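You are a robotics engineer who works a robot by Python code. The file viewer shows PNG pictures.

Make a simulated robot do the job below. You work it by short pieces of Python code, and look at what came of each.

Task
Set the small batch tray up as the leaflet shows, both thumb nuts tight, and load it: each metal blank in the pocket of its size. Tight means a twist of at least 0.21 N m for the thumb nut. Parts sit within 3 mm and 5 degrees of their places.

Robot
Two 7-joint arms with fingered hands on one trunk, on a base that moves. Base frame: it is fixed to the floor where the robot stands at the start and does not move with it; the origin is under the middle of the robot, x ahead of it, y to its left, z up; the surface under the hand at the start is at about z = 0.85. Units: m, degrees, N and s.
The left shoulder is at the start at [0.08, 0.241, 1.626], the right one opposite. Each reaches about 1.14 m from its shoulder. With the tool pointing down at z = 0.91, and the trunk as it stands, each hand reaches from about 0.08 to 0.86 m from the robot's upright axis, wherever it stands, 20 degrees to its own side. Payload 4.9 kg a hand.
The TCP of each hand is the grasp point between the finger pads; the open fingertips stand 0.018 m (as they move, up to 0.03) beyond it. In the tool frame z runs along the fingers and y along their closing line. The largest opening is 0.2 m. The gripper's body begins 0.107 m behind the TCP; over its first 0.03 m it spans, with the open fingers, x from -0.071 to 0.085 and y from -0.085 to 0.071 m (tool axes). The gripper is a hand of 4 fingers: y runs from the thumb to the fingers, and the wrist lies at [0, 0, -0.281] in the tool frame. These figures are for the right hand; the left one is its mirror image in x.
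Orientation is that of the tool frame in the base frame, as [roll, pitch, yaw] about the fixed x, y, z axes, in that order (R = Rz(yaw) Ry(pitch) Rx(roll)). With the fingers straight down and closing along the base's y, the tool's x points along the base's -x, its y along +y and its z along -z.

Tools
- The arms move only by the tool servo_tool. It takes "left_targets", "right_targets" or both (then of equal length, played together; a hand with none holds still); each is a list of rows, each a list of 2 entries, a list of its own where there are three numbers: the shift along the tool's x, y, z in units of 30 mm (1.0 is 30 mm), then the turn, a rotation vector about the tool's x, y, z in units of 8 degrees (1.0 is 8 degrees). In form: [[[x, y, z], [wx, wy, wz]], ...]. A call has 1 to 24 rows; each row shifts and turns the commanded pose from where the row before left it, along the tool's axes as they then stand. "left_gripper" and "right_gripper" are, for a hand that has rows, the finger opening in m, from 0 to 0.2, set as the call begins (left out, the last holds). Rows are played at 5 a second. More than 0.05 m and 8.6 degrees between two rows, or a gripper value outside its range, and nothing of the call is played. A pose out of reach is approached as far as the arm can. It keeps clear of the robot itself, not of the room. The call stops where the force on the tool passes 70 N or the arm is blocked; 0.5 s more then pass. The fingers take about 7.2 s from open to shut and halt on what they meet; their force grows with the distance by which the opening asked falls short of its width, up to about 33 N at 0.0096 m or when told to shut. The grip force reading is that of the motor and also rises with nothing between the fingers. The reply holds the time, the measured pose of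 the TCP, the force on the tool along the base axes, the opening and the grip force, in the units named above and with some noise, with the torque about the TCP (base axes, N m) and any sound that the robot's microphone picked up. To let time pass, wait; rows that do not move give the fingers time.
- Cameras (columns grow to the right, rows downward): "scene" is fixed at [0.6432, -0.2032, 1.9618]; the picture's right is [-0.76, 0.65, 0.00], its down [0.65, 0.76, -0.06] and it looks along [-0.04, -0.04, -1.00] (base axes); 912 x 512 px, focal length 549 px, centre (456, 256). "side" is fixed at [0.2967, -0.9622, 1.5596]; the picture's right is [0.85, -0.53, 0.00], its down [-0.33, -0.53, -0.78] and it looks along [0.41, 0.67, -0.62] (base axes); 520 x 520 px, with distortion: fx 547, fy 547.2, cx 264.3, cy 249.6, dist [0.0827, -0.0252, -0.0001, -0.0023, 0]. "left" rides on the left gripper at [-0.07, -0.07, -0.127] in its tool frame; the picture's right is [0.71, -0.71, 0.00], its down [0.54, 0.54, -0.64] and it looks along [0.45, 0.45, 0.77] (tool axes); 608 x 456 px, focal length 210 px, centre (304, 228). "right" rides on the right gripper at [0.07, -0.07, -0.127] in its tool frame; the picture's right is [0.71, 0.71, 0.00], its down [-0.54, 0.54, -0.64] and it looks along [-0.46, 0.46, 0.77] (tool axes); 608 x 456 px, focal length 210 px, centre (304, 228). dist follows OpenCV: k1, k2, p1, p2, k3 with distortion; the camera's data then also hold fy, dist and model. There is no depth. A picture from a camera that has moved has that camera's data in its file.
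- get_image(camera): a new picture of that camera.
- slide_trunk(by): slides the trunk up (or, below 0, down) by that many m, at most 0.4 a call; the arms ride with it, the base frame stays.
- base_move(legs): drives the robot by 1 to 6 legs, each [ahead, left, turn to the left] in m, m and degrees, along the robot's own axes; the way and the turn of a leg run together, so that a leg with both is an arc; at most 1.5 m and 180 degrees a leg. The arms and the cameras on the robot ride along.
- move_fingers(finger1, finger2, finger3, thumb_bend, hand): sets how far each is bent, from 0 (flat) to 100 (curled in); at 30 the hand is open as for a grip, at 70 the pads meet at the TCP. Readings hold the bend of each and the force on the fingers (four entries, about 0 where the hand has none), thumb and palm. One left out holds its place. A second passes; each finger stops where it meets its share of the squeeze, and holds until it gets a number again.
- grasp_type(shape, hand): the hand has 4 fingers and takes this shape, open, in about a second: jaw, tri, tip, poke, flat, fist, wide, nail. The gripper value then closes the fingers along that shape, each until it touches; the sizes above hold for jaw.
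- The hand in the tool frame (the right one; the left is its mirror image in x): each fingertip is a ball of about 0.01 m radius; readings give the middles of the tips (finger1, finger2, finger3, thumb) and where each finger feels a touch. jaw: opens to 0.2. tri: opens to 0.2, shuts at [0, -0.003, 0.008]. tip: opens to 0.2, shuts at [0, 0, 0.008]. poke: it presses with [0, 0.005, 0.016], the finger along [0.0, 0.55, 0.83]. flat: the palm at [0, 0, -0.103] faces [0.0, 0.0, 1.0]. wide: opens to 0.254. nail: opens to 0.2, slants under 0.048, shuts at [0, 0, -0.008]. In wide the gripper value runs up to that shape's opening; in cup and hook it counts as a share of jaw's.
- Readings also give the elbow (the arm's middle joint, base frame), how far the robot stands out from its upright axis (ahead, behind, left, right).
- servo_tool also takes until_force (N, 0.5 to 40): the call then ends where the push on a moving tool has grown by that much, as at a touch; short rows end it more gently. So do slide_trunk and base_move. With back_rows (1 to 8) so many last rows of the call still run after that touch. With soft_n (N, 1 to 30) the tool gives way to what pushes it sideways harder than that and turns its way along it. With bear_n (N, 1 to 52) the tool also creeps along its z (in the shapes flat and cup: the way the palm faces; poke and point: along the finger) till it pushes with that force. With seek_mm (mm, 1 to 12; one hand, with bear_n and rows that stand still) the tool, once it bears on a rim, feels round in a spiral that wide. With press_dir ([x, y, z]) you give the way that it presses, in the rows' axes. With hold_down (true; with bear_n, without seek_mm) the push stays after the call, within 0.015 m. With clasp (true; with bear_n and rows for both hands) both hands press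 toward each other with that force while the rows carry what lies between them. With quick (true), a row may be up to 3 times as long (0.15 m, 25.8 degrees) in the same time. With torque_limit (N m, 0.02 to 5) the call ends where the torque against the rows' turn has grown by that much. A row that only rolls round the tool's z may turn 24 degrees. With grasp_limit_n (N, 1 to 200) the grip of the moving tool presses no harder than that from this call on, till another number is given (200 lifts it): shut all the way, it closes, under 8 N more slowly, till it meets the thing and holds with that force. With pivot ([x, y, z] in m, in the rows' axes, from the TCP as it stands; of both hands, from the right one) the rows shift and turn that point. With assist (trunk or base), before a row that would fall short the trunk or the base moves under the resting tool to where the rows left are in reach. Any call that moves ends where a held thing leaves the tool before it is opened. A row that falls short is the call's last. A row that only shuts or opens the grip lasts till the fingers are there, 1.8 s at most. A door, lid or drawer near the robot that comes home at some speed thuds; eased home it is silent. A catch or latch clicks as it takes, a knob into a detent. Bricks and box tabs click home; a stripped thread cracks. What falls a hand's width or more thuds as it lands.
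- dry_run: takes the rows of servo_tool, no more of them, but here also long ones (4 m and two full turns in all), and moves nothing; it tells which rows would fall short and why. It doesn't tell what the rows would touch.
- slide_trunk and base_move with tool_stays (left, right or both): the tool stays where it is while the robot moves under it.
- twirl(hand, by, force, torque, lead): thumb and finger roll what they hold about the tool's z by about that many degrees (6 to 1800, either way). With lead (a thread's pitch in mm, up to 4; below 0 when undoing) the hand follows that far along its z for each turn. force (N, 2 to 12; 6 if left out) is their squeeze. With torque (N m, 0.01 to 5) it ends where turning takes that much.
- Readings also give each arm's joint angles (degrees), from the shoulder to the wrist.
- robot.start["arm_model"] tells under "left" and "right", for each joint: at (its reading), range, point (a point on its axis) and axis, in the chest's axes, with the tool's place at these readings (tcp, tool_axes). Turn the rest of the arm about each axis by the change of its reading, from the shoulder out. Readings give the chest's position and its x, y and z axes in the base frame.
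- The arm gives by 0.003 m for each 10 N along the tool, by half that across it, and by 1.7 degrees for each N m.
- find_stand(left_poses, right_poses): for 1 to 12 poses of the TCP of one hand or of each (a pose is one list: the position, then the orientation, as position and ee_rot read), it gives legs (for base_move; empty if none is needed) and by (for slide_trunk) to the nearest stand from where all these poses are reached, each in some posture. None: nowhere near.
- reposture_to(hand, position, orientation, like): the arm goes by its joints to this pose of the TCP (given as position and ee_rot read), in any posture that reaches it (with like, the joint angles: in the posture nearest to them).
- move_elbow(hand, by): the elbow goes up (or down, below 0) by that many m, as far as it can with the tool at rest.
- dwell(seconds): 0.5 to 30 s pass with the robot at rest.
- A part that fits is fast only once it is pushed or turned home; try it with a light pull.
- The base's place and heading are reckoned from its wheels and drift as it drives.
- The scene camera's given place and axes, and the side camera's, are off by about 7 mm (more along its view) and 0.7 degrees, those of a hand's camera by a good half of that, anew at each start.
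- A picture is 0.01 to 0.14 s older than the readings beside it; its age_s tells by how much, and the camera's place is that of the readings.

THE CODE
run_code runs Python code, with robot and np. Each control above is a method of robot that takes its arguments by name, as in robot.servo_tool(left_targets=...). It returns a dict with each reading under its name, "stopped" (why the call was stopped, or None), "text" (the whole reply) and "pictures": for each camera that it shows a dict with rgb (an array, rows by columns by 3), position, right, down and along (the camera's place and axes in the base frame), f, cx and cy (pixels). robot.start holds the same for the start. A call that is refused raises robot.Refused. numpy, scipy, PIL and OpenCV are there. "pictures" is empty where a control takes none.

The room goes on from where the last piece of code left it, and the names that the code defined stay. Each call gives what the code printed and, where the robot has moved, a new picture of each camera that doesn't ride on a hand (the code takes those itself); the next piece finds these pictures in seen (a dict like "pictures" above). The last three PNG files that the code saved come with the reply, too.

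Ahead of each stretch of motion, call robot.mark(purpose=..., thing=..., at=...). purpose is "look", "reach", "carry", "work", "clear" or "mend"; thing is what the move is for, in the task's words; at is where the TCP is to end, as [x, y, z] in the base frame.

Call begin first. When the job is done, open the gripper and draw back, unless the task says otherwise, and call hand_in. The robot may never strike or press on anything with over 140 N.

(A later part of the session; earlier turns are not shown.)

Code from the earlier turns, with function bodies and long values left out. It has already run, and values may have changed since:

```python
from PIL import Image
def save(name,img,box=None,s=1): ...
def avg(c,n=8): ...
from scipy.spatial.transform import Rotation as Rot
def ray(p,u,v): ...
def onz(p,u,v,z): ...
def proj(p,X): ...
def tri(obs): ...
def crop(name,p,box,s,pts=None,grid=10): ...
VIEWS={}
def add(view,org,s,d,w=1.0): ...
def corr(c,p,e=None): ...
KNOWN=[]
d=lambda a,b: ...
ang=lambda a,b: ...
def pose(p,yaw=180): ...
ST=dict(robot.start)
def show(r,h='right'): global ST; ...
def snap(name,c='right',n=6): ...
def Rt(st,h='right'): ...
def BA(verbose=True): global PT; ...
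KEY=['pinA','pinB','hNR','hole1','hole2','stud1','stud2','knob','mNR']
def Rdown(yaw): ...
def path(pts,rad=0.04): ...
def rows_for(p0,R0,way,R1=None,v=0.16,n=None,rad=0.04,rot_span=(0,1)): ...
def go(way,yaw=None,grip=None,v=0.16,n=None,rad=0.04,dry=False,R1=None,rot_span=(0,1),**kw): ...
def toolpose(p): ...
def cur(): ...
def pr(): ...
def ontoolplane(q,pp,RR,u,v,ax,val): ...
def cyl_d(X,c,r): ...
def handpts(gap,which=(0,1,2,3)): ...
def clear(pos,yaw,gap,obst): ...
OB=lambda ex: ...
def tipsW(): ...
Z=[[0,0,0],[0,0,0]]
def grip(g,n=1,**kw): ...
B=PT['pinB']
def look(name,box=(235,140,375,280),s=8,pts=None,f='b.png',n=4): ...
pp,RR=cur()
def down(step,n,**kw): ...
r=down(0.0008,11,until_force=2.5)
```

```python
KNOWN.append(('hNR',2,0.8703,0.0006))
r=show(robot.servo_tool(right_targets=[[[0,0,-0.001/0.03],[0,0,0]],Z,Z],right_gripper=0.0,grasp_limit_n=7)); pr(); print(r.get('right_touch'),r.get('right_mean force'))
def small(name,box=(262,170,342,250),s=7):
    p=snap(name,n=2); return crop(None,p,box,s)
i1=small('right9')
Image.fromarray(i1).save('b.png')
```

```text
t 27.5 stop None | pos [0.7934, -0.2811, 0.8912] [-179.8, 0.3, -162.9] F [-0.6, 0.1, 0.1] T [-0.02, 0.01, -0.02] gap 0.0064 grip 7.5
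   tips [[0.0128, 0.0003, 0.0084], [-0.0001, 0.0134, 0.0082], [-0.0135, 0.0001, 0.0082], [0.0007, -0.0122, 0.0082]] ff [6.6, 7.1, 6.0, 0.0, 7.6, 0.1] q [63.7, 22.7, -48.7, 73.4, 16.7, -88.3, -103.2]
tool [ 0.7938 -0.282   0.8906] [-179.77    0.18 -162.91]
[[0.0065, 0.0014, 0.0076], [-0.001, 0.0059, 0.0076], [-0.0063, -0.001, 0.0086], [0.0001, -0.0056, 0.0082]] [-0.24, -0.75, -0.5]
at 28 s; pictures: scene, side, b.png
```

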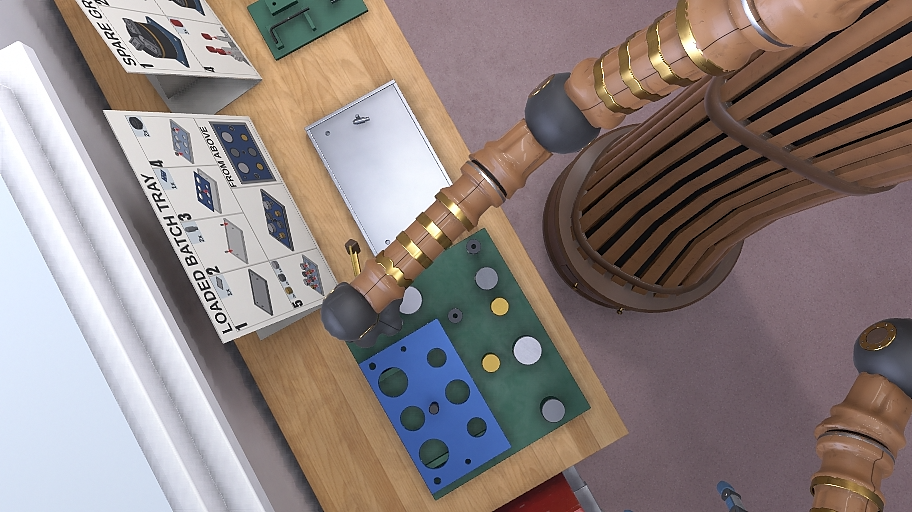

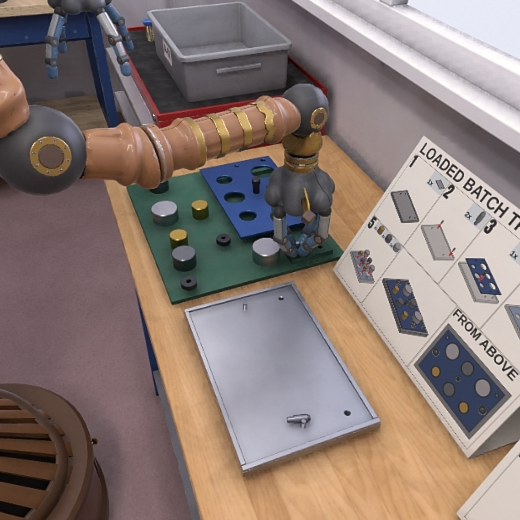

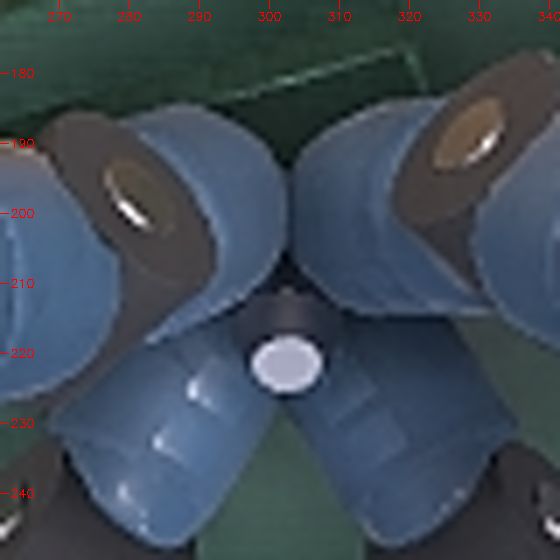

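```python
H1=PT['hole1']
robot.mark(purpose='carry',thing='second locating pin',at=[float(H1[0]),float(H1[1]),0.8875])
r=down(-0.0014,5); print(r.get('right_touch')); i2=small('t1')
r=down(-0.002,5); print(r.get('right_touch')); i3=small('t2')
Image.fromarray(np.hstack([i1,i2,i3])).save('b.png')
```

```text
t 28.8 stop None | pos [0.7937, -0.2804, 0.898] [-179.8, 0.3, -162.9] F [-0.1, -0.1, -0.2] T [-0.03, 0.0, -0.02] gap 0.0064 grip 7.1
   tips [[0.0128, 0.0003, 0.0084], [-0.0001, 0.0134, 0.0082], [-0.0135, 0.0001, 0.0082], [0.0007, -0.0122, 0.0082]] ff [6.8, 7.3, 6.1, 0.0, 7.5, 0.1] q [63.9, 22.6, -48.7, 74.5, 16.6, -89.3, -103.2]
[[0.0064, 0.0011, 0.0079], [-0.001, 0.0056, 0.0079], [-0.0053, -0.0015, 0.0084], [-0.0003, -0.006, 0.0077]]
t 30.3 stop None | pos [0.7936, -0.2826, 0.9079] [-179.8, 0.3, -162.9] F [-0.3, -0.1, -0.1] T [0.03, 0.01, 0.0] gap 0.0063 grip 6.8
   tips [[0.0128, 0.0003, 0.0084], [-0.0001, 0.0134, 0.0082], [-0.0135, 0.0001, 0.0082], [0.0007, -0.0122, 0.0082]] ff [6.5, 7.1, 5.9, 0.1, 7.7, 0.0] q [64.3, 22.5, -48.5, 76.0, 16.5, -90.7, -103.2]
[[0.0062, 0.0006, 0.0076], [-0.0012, 0.0056, 0.0084], [-0.006, -0.001, 0.008], [-0.0004, -0.0054, 0.0073]]
at 30 s; pictures: scene, side, b.png
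```

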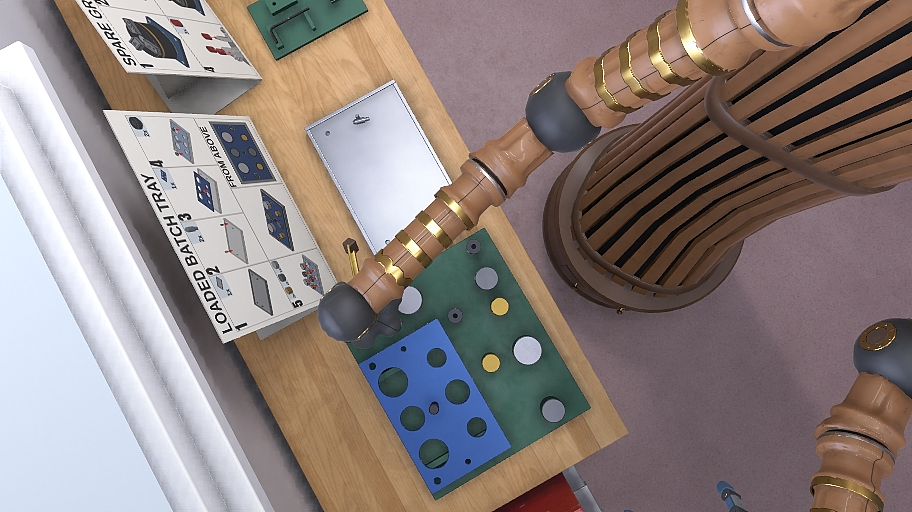

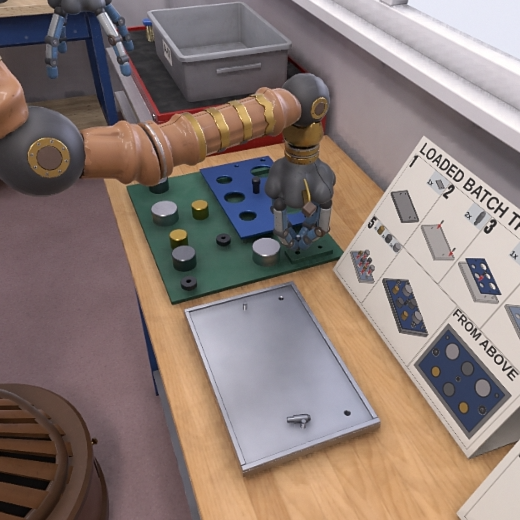

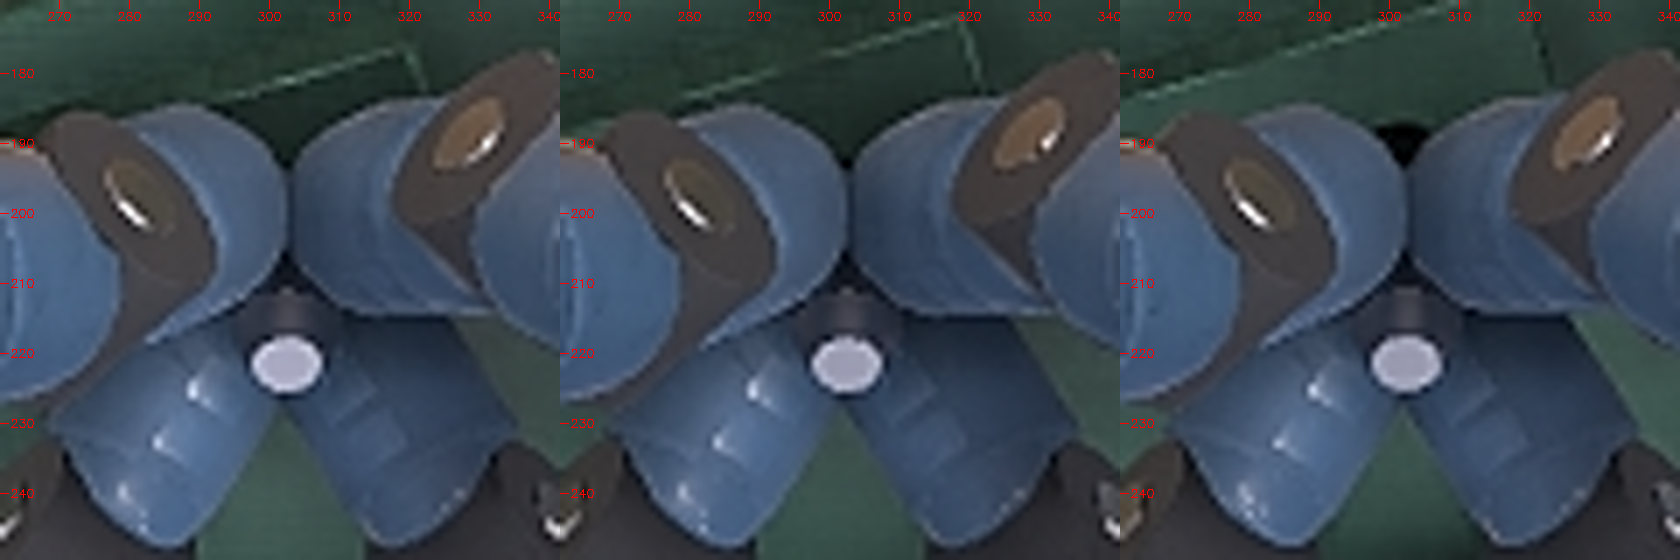

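```python
def cur():
    p,R=toolpose(robot.get_image(camera='right')['pictures']['right'])
    R2=Rt(ST); Rm=Rot.from_matrix(np.stack([R,R2])).mean().as_matrix()
    return (p+np.array(ST['right_position']))/2,Rm
p0,R0=cur()
go([[p0[0],p0[1],0.925],[H1[0],H1[1],0.923]],yaw=197,rad=0.02,v=0.08); pr()
pp,RR=cur()
q=look('right10',pts=[H1,[pp[0],pp[1],H1[2]]])
crop('a.png',q,(0,0,608,456),2,grid=50,pts=proj(q,np.array(list(PT.values()))))
qq=corr('right',VIEWS['t2'][1]); t,Rr=toolpose(VIEWS['t2'][1])
def circ(c,r,n=24): a=np.linspace(0,2*np.pi,n,endpoint=False); return np.array(c)+np.stack([r*np.cos(a),r*np.sin(a),0*a],1)
crop('c.png',qq,(282,170,322,210),20,pts=proj(qq,circ([t[0],t[1],0.8703],0.0045)))
```

```text
t 33.3 stop None | pos [0.6996, -0.3701, 0.9232] [179.9, -0.2, -163.0] F [0.8, 0.1, -0.4] T [0.0, -0.01, -0.02] gap 0.0069 grip 6.4
   tips [[0.0128, 0.0003, 0.0084], [-0.0001, 0.0134, 0.0082], [-0.0135, 0.0001, 0.0082], [0.0, -0.0136, 0.0073]] ff [7.8, 7.8, 6.4, 0.0, 8.5, 0.1] q [80.8, 11.4, -46.1, 89.6, 8.3, -97.6, -119.9]
tool [ 0.7    -0.3702  0.9231] [ 179.91   -0.21 -162.99]
at 33 s; pictures: scene, side, b.png, a.png, c.png
```

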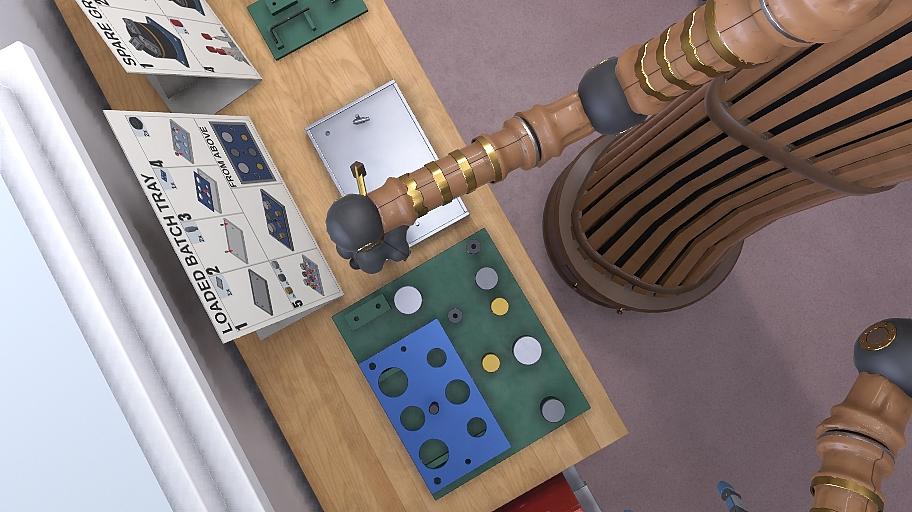

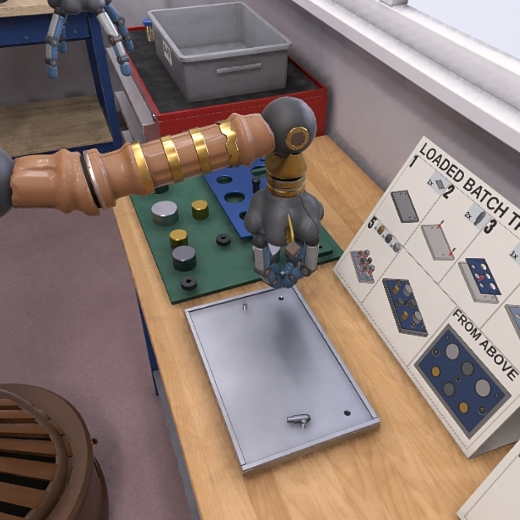

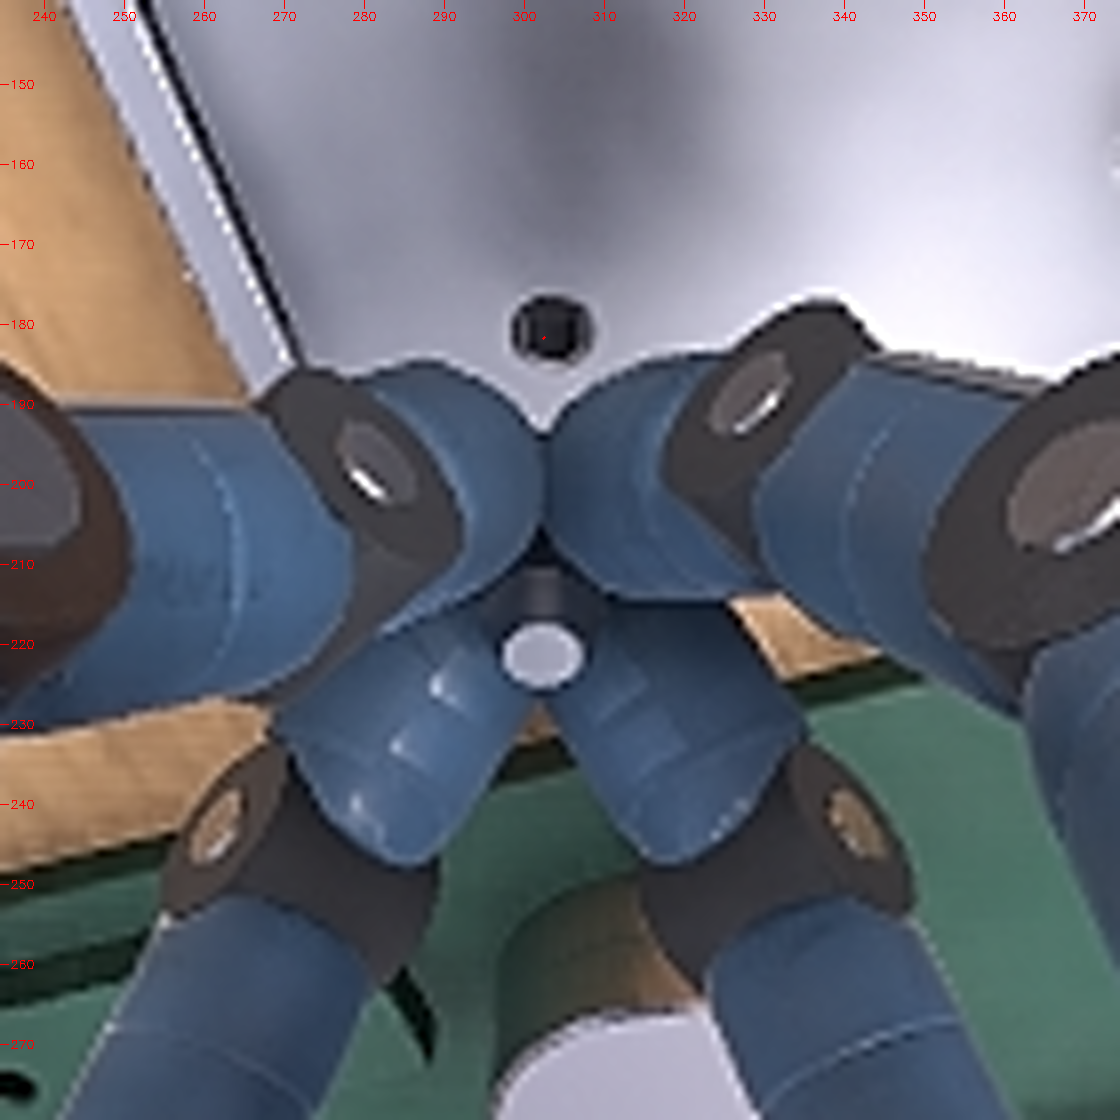

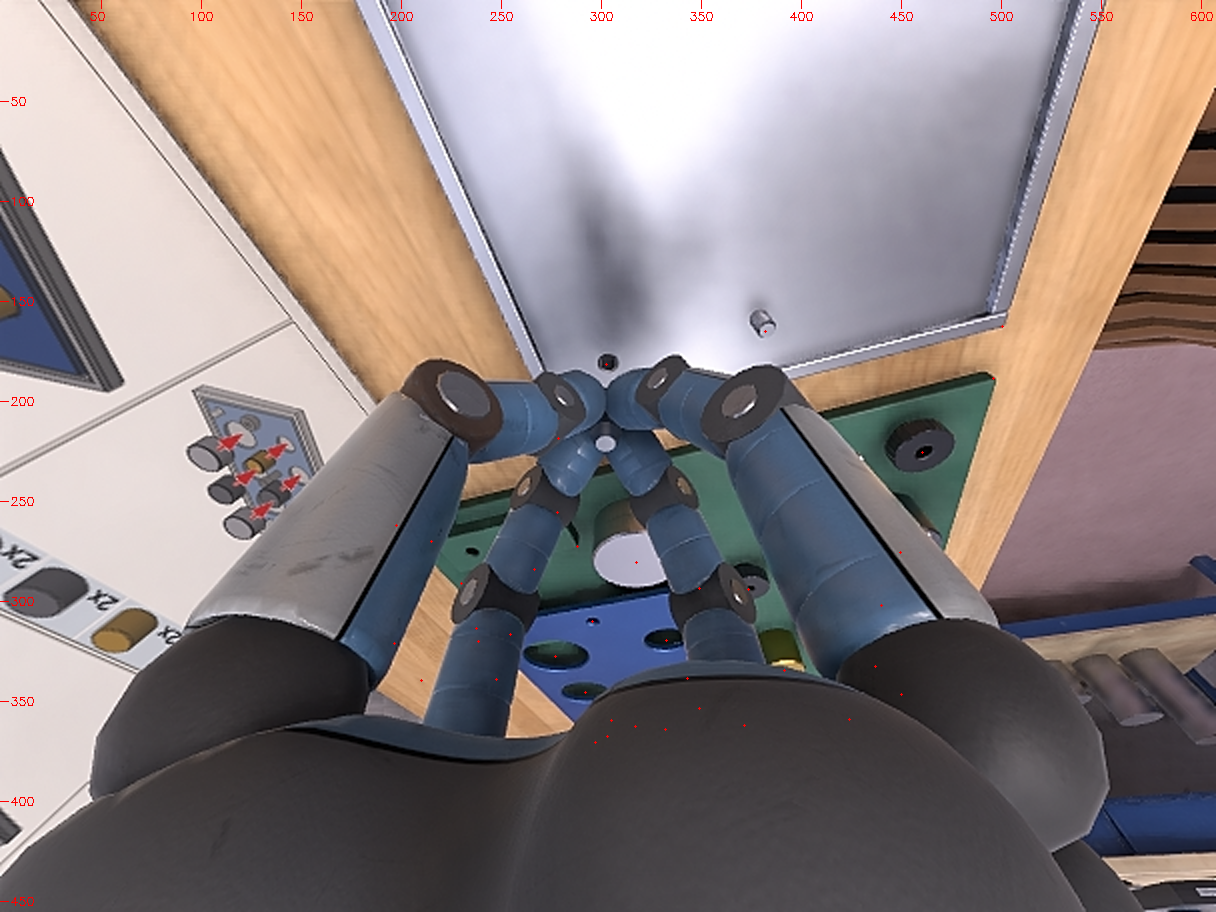

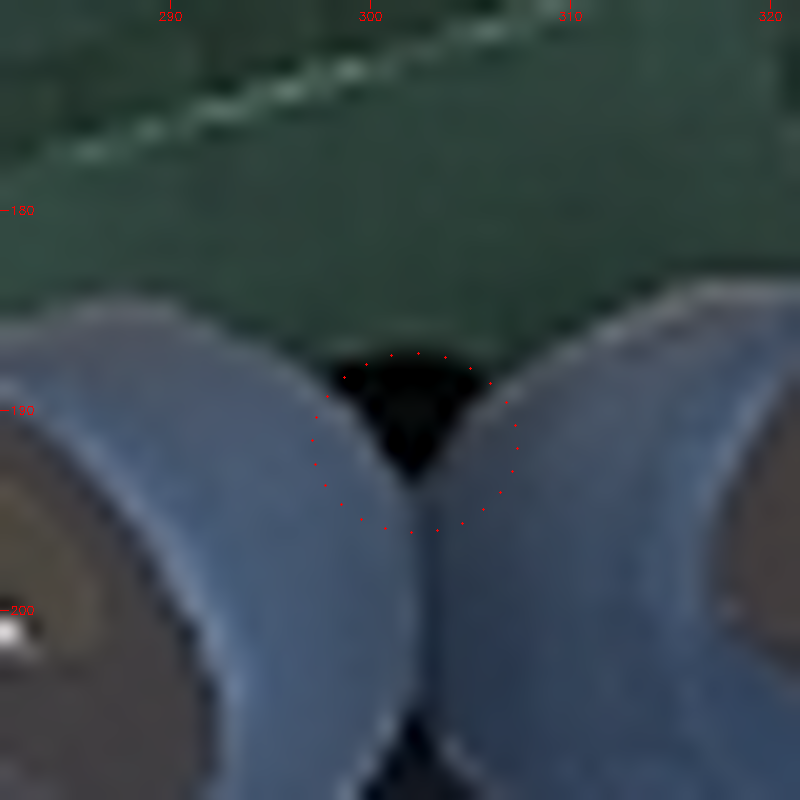

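```python
add('right10',(235,140),8,dict(hole1=(552,329)))
def offs(name,u,v,z):
    p=VIEWS[name][1]; return onz(corr('right',p),u,v,z)-toolpose(p)[0]
d=offs('right10',303.5,180.6,H1[2]); print(d)
p0,R0=cur(); T=p0+d
go([[T[0],T[1],0.905],[T[0],T[1],0.899]],n=6); pr()
q=look('right11',box=(260,130,420,260),s=7,pts=np.r_[circ(H1,0.005),circ(PT['stud1'],0.003)])
r=down(0.001,12,until_force=4); pr()
i4=small('t3'); Image.fromarray(i4).save('c.png')
```

```text
[-0.0019 -0.0005 -0.0563]
t 34.8 stop None | pos [0.6976, -0.3709, 0.8979] [179.9, -0.2, -163.0] F [-0.7, 0.1, -0.1] T [0.01, -0.01, -0.02] gap 0.0068 grip 7.0
   tips [[0.0128, 0.0003, 0.0084], [-0.0001, 0.0134, 0.0082], [-0.0125, 0.0005, 0.0087], [0.0, -0.0136, 0.0073]] ff [7.7, 7.6, 6.1, 0.1, 8.1, 0.0] q [80.5, 11.1, -45.9, 86.6, 7.9, -94.4, -120.3]
tool [ 0.6976 -0.3706  0.8983] [ 179.95   -0.28 -162.93]
t 37.3 stop stopped in row 10 (right hand): the force on the tool changed by as much as was asked; the commanded pose now lies on the row's line, as far along as the tool got | pos [0.6984, -0.3707, 0.8928] [179.9, -0.1, -163.0] F [0.7, 1.1, -0.1] T [0.02, -0.04, -0.02] gap 0.0067 grip 7.2
   tips [[0.0128, 0.0003, 0.0084], [-0.0001, 0.0134, 0.0082], [-0.0125, 0.0005, 0.0087], [0.0, -0.0136, 0.0073]] ff [7.0, 7.6, 7.1, 0.0, 7.5, 0.0] q [80.4, 11.1, -45.7, 85.7, 7.9, -93.5, -120.4]
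tool [ 0.6986 -0.3711  0.8926] [ 179.96   -0.19 -162.94]
at 37 s; pictures: scene, side, b.png, c.png
```

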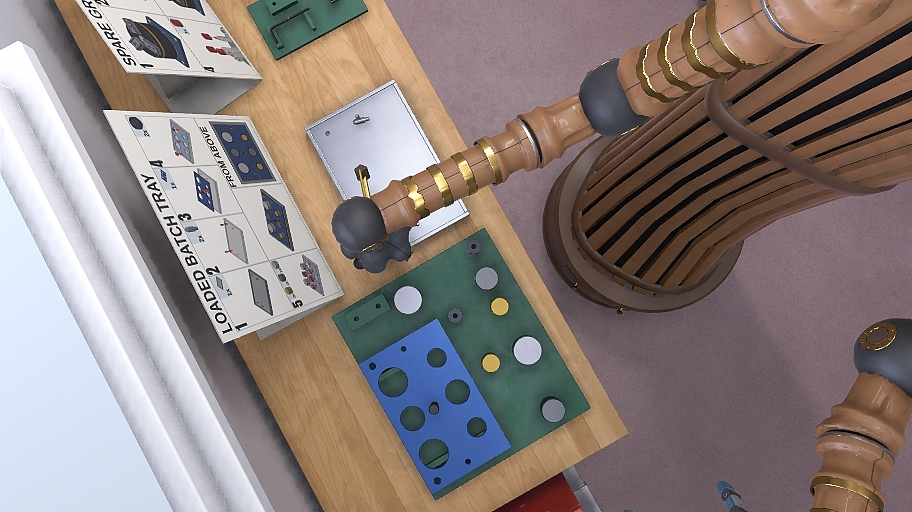

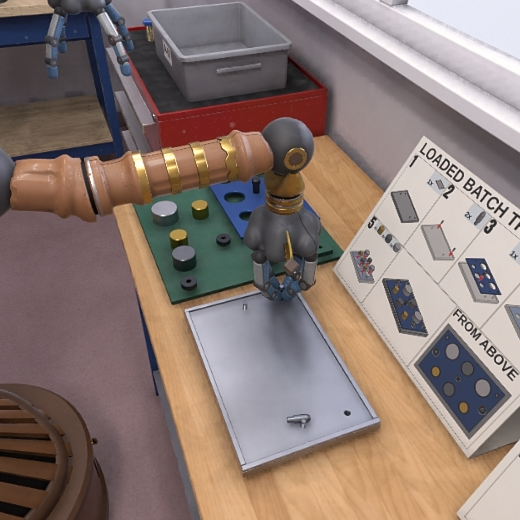

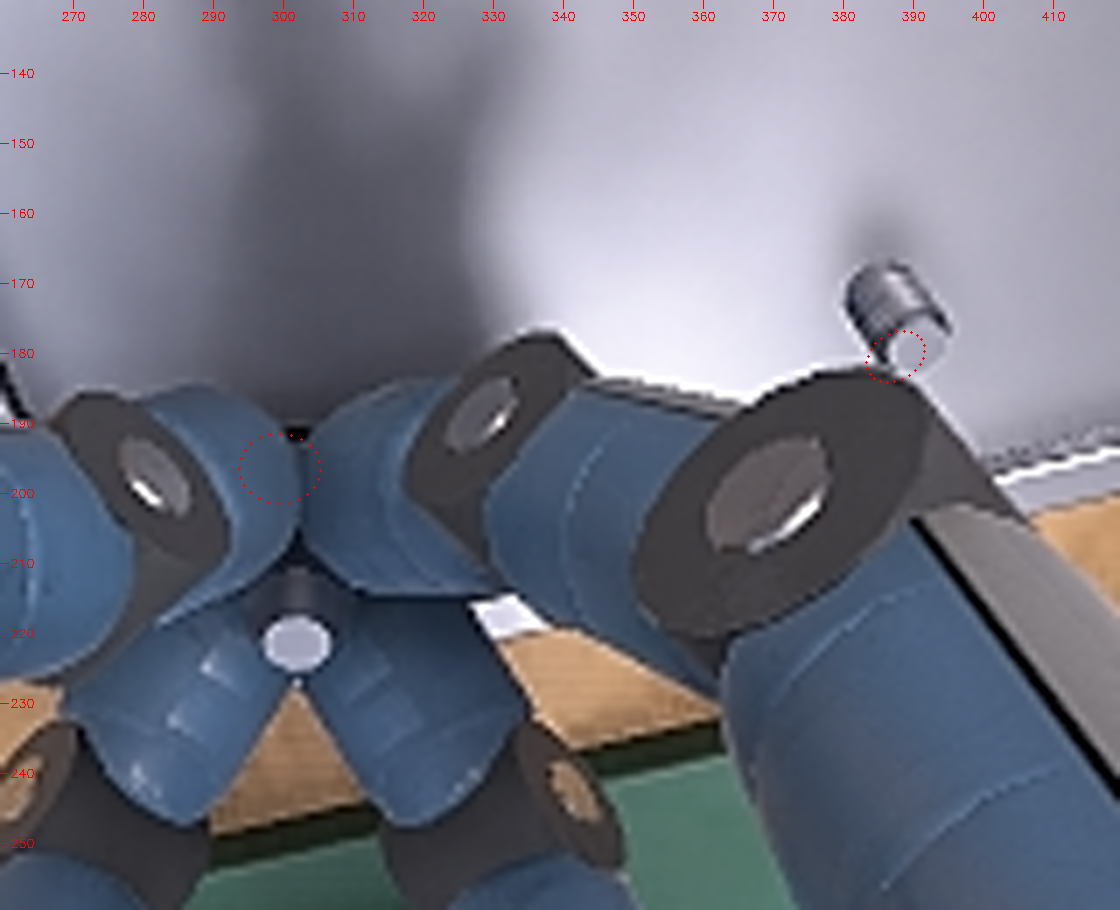

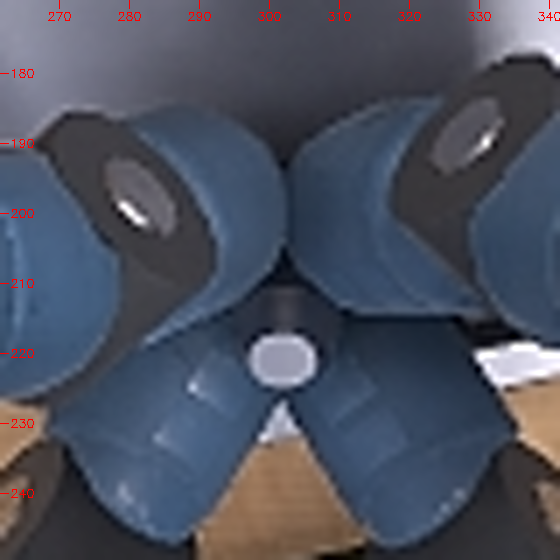

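```python
robot.mark(purpose='work',thing='second locating pin',at=[0.6986,-0.3711,0.8873])
r=down(0.001,9,until_force=6); pr(); print(r.get('right_touch'),r.get('heard'))
i5=small('t4'); Image.fromarray(np.hstack([i3,i4,i5])).save('c.png')
```

```text
t 39.0 stop stopped in row 6 (right hand): the force on the tool changed by as much as was asked; the commanded pose now lies on the row's line, as far along as the tool got | pos [0.6992, -0.3701, 0.8906] [179.9, -0.2, -163.0] F [-0.9, -0.4, 1.0] T [-0.01, 0.01, 0.0] gap 0.0068 grip 7.6
   tips [[0.0128, 0.0003, 0.0084], [-0.0001, 0.0134, 0.0082], [-0.0131, -0.0008, 0.0092], [0.0, -0.0136, 0.0073]] ff [7.8, 7.5, 7.2, 0.0, 7.8, 0.1] q [80.1, 11.2, -45.7, 85.3, 7.9, -93.3, -120.2]
tool [ 0.6992 -0.3701  0.8905] [ 179.92   -0.25 -162.96]
[[0.0058, 0.0001, 0.0084], [-0.0006, 0.0055, 0.0077], [-0.0061, -0.001, 0.0077], [-0.0005, -0.0055, 0.0081]] None
at 39 s; pictures: scene, side, c.png
```

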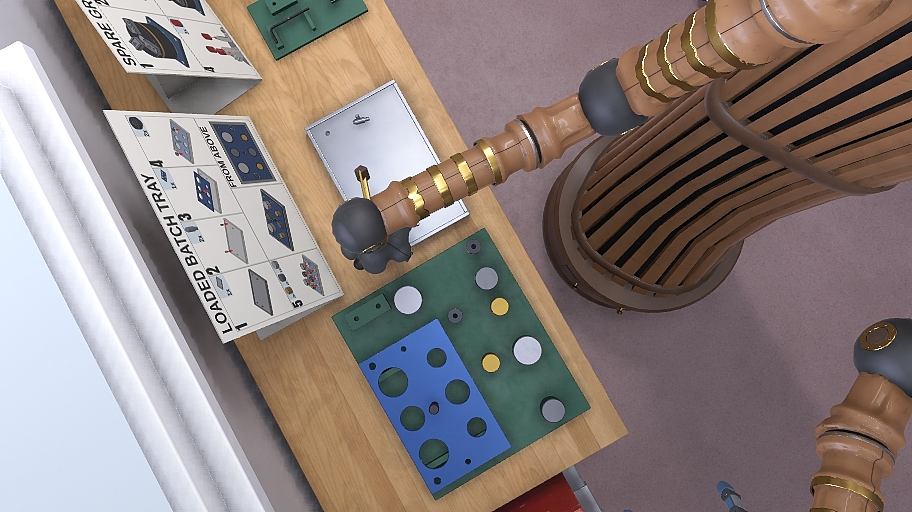

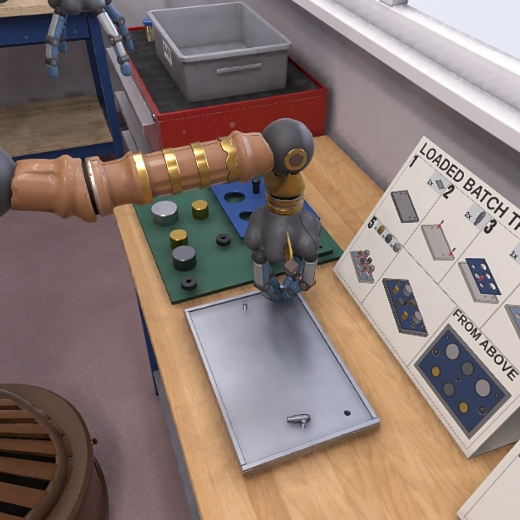

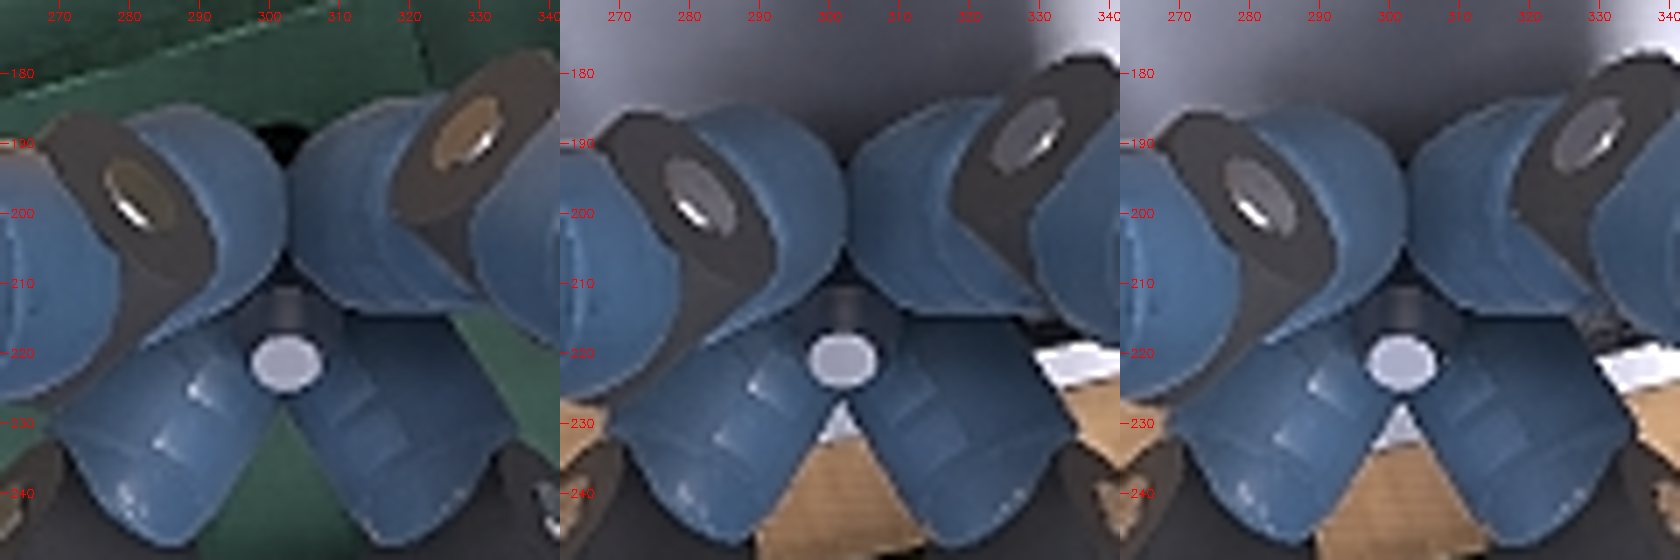

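```python
r=show(robot.servo_tool(right_targets=[Z]*7,bear_n=12)); pr(); print(r.get('right_touch'),r.get('heard'),r.get('right_mean force'))
i6=small('t5'); Image.fromarray(np.hstack([i3,i5,i6])).save('c.png')
print(r['text'][-400:])
```

```text
t 40.7 stop None | pos [0.6994, -0.3691, 0.8864] [-180.0, -0.2, -163.0] F [0.2, 0.1, 4.8] T [0.01, -0.03, 0.0] gap 0.0068 grip 6.9
   tips [[0.0128, 0.0003, 0.0084], [-0.0001, 0.0134, 0.0082], [-0.013, -0.0004, 0.008], [0.0, -0.0136, 0.0073]] ff [8.3, 7.7, 8.3, 0.0, 8.7, 0.0] q [80.0, 11.1, -45.6, 84.7, 7.9, -92.6, -120.3]
tool [ 0.6988 -0.3696  0.8862] [ 180.     -0.26 -162.96]
[[0.0062, 0.0004, 0.0082], [-0.0012, 0.0052, 0.0082], [-0.0063, -0.0008, 0.0083], [-0.0004, -0.0061, 0.0077]] snap [-0.19, 0.52, 7.99]
6, 84.7, 7.9, -92.6, -120.3]
right_elbow: [0.2968, -0.2687, 1.1938]
right joints allow a turn about the tool's z of: [300.0, -110.0]
trunk travel left (down, up): [-0.643, 0.197]
robot x, y, heading: [0.046, 0.0071, 21.5]
stands out: [0.791, 0.3, 0.345, 0.678]
chest position: [0.0512, 0.0081, 1.6243]
chest axes: [[0.9307, 0.3658, -0.0032], [-0.3658, 0.9307, 0.0012], [0.0034, 0.0, 1.0]]
heard: snap
at 41 s; pictures: scene, side, c.png
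```

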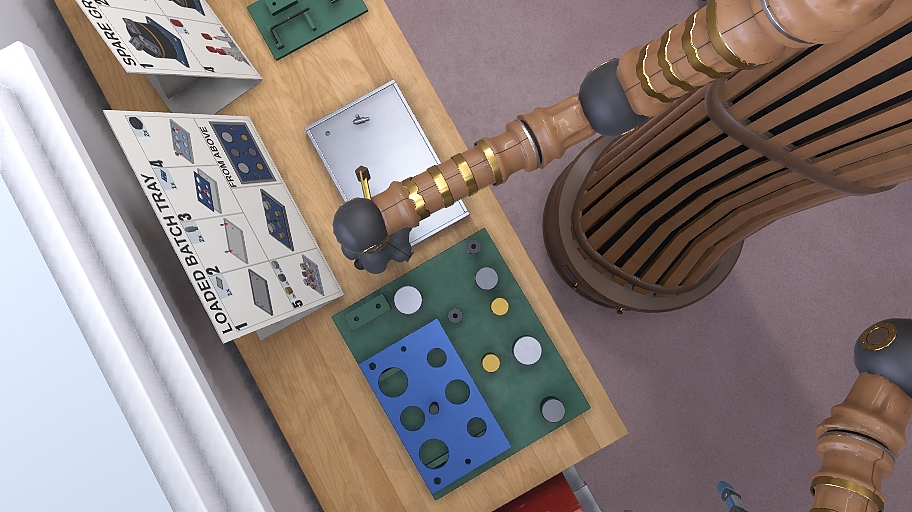

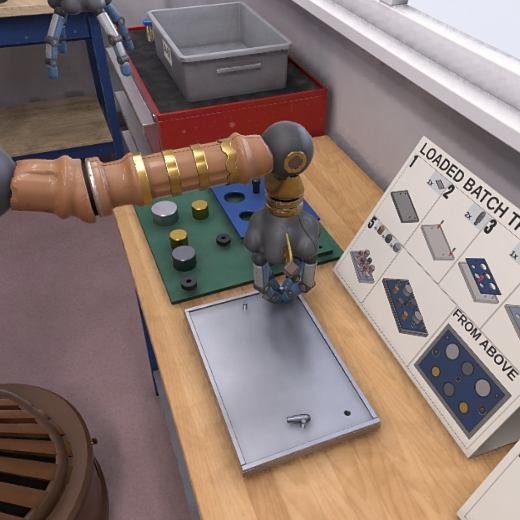

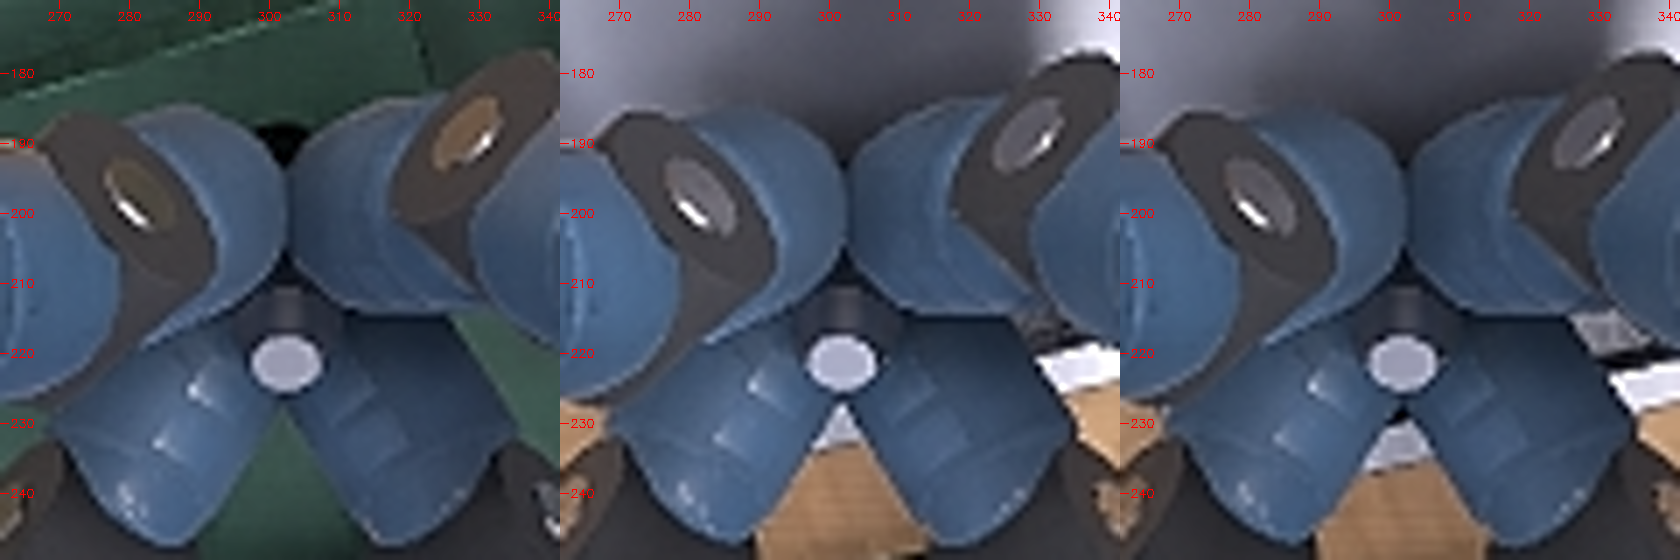

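```python
r=show(robot.servo_tool(right_targets=[[[0,0,-0.0012/0.03],[0,0,0]]]*2+[Z]*3)); pr(); print(r.get('right_mean force'),r.get('heard'))
```

```text
t 41.8 stop None | pos [0.6997, -0.369, 0.8866] [179.9, -0.2, -163.0] F [-1.2, -0.6, 0.3] T [-0.01, 0.02, 0.0] gap 0.0068 grip 6.9
   tips [[0.0134, -0.0003, 0.0075], [-0.0001, 0.0134, 0.0082], [-0.013, -0.0004, 0.008], [0.0, -0.0136, 0.0073]] ff [8.2, 7.6, 7.2, 0.0, 8.1, 0.1] q [79.9, 11.2, -45.6, 84.7, 7.9, -92.7, -120.2]
tool [ 0.6991 -0.3694  0.8863] [ 179.92   -0.29 -162.96]
[-1.12, -0.3, 1.42] None
at 42 s; pictures: scene, side
```

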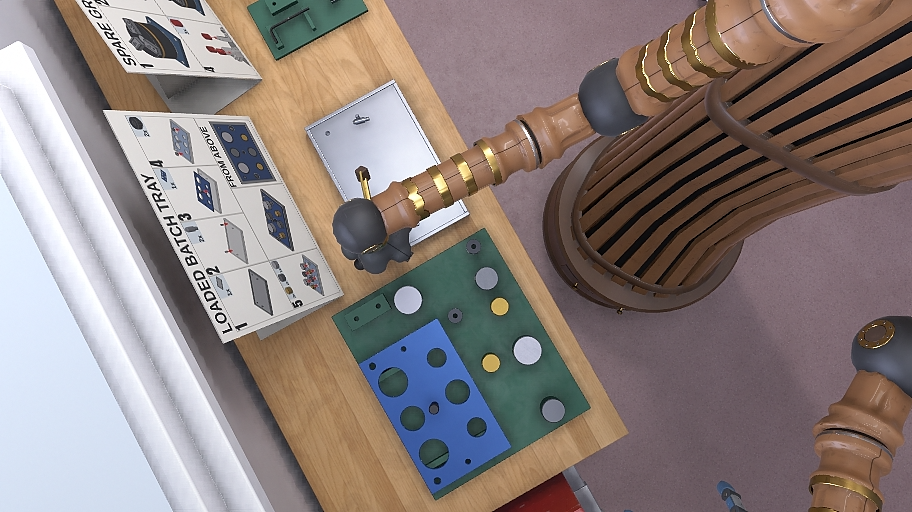

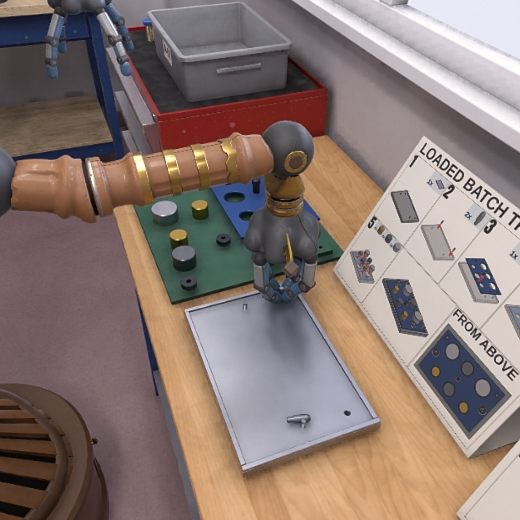

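```python
r=show(robot.servo_tool(right_targets=[[[0,0,-0.0013/0.03],[0,0,0]]]+[Z]*3)); pr(); print(r.get('right_mean force'),r.get('heard'))
```

```text
t 42.7 stop None | pos [0.6996, -0.3691, 0.8868] [179.9, -0.2, -163.0] F [-0.7, 1.8, -1.4] T [0.03, 0.0, -0.04] gap 0.0068 grip 6.8
   tips [[0.0131, -0.0004, 0.0082], [-0.0001, 0.0134, 0.0082], [-0.0128, 0.0001, 0.0077], [0.0, -0.0136, 0.0073]] ff [7.4, 7.4, 7.2, 0.1, 7.4, 0.1] q [80.0, 11.1, -45.5, 84.8, 7.9, -92.8, -120.3]
tool [ 0.699  -0.3695  0.8866] [ 179.91   -0.28 -162.94]
[-0.94, 0.71, -1.26] None
at 43 s; pictures: scene, side
```

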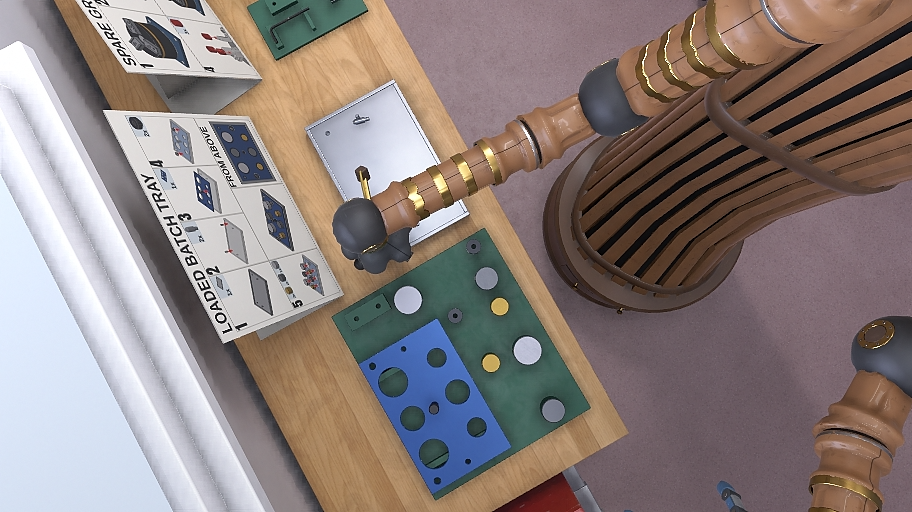

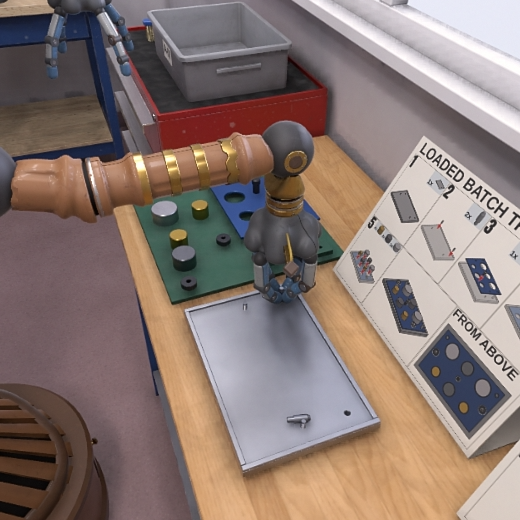

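```python
robot.mark(purpose='clear',thing='second locating pin',at=[0.66,-0.43,0.96])
grip(0.02)
p0,R0=cur()
go([[p0[0],p0[1],0.95],[0.66,-0.43,0.96]],yaw=185,rot_span=(0.35,1),rad=0.03); pr()
ps=snap('side12','side'); pc=snap('scene12','scene')
Image.fromarray(np.vstack([crop(None,corr('side',ps),(270,390,360,450),10),crop(None,corr('side',ps),(230,265,320,325),10)])).save('a.png')
q=look('right12',box=(0,0,608,456),s=2,pts=list(PT.values()))
```

```text
t 43.9 stop None | pos [0.6982, -0.3695, 0.8858] [-180.0, -0.2, -163.0] F [0.6, 0.4, -0.5] T [0.02, 0.01, -0.04] gap 0.0192 grip 0.1
   tips [[0.0184, 0.0003, 0.0084], [-0.0001, 0.0194, 0.0078], [-0.0204, -0.0001, 0.0081], [0.0001, -0.0201, 0.0081]] ff [0.1, 0.0, 0.0, 0.0, 0.0, 0.1] q [80.0, 11.1, -45.5, 84.9, 7.8, -92.8, -120.3]
t 45.5 stop None | pos [0.6589, -0.4302, 0.9603] [179.7, 0.3, -175.1] F [-0.3, -0.4, 0.4] T [0.04, 0.03, 0.0] gap 0.019 grip 0.1
   tips [[0.0197, 0.0003, 0.0074], [0.0005, 0.0194, 0.0078], [-0.0204, -0.0001, 0.0081], [0.0001, -0.0201, 0.0081]] ff [0.0, 0.0, 0.0, 0.0, 0.0, 0.1] q [84.9, 9.0, -39.4, 96.5, 6.2, -103.2, -117.9]
tool [ 0.6594 -0.43    0.9613] [ 179.73    0.18 -175.08]
at 46 s; pictures: scene, side, a.png, b.png
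```

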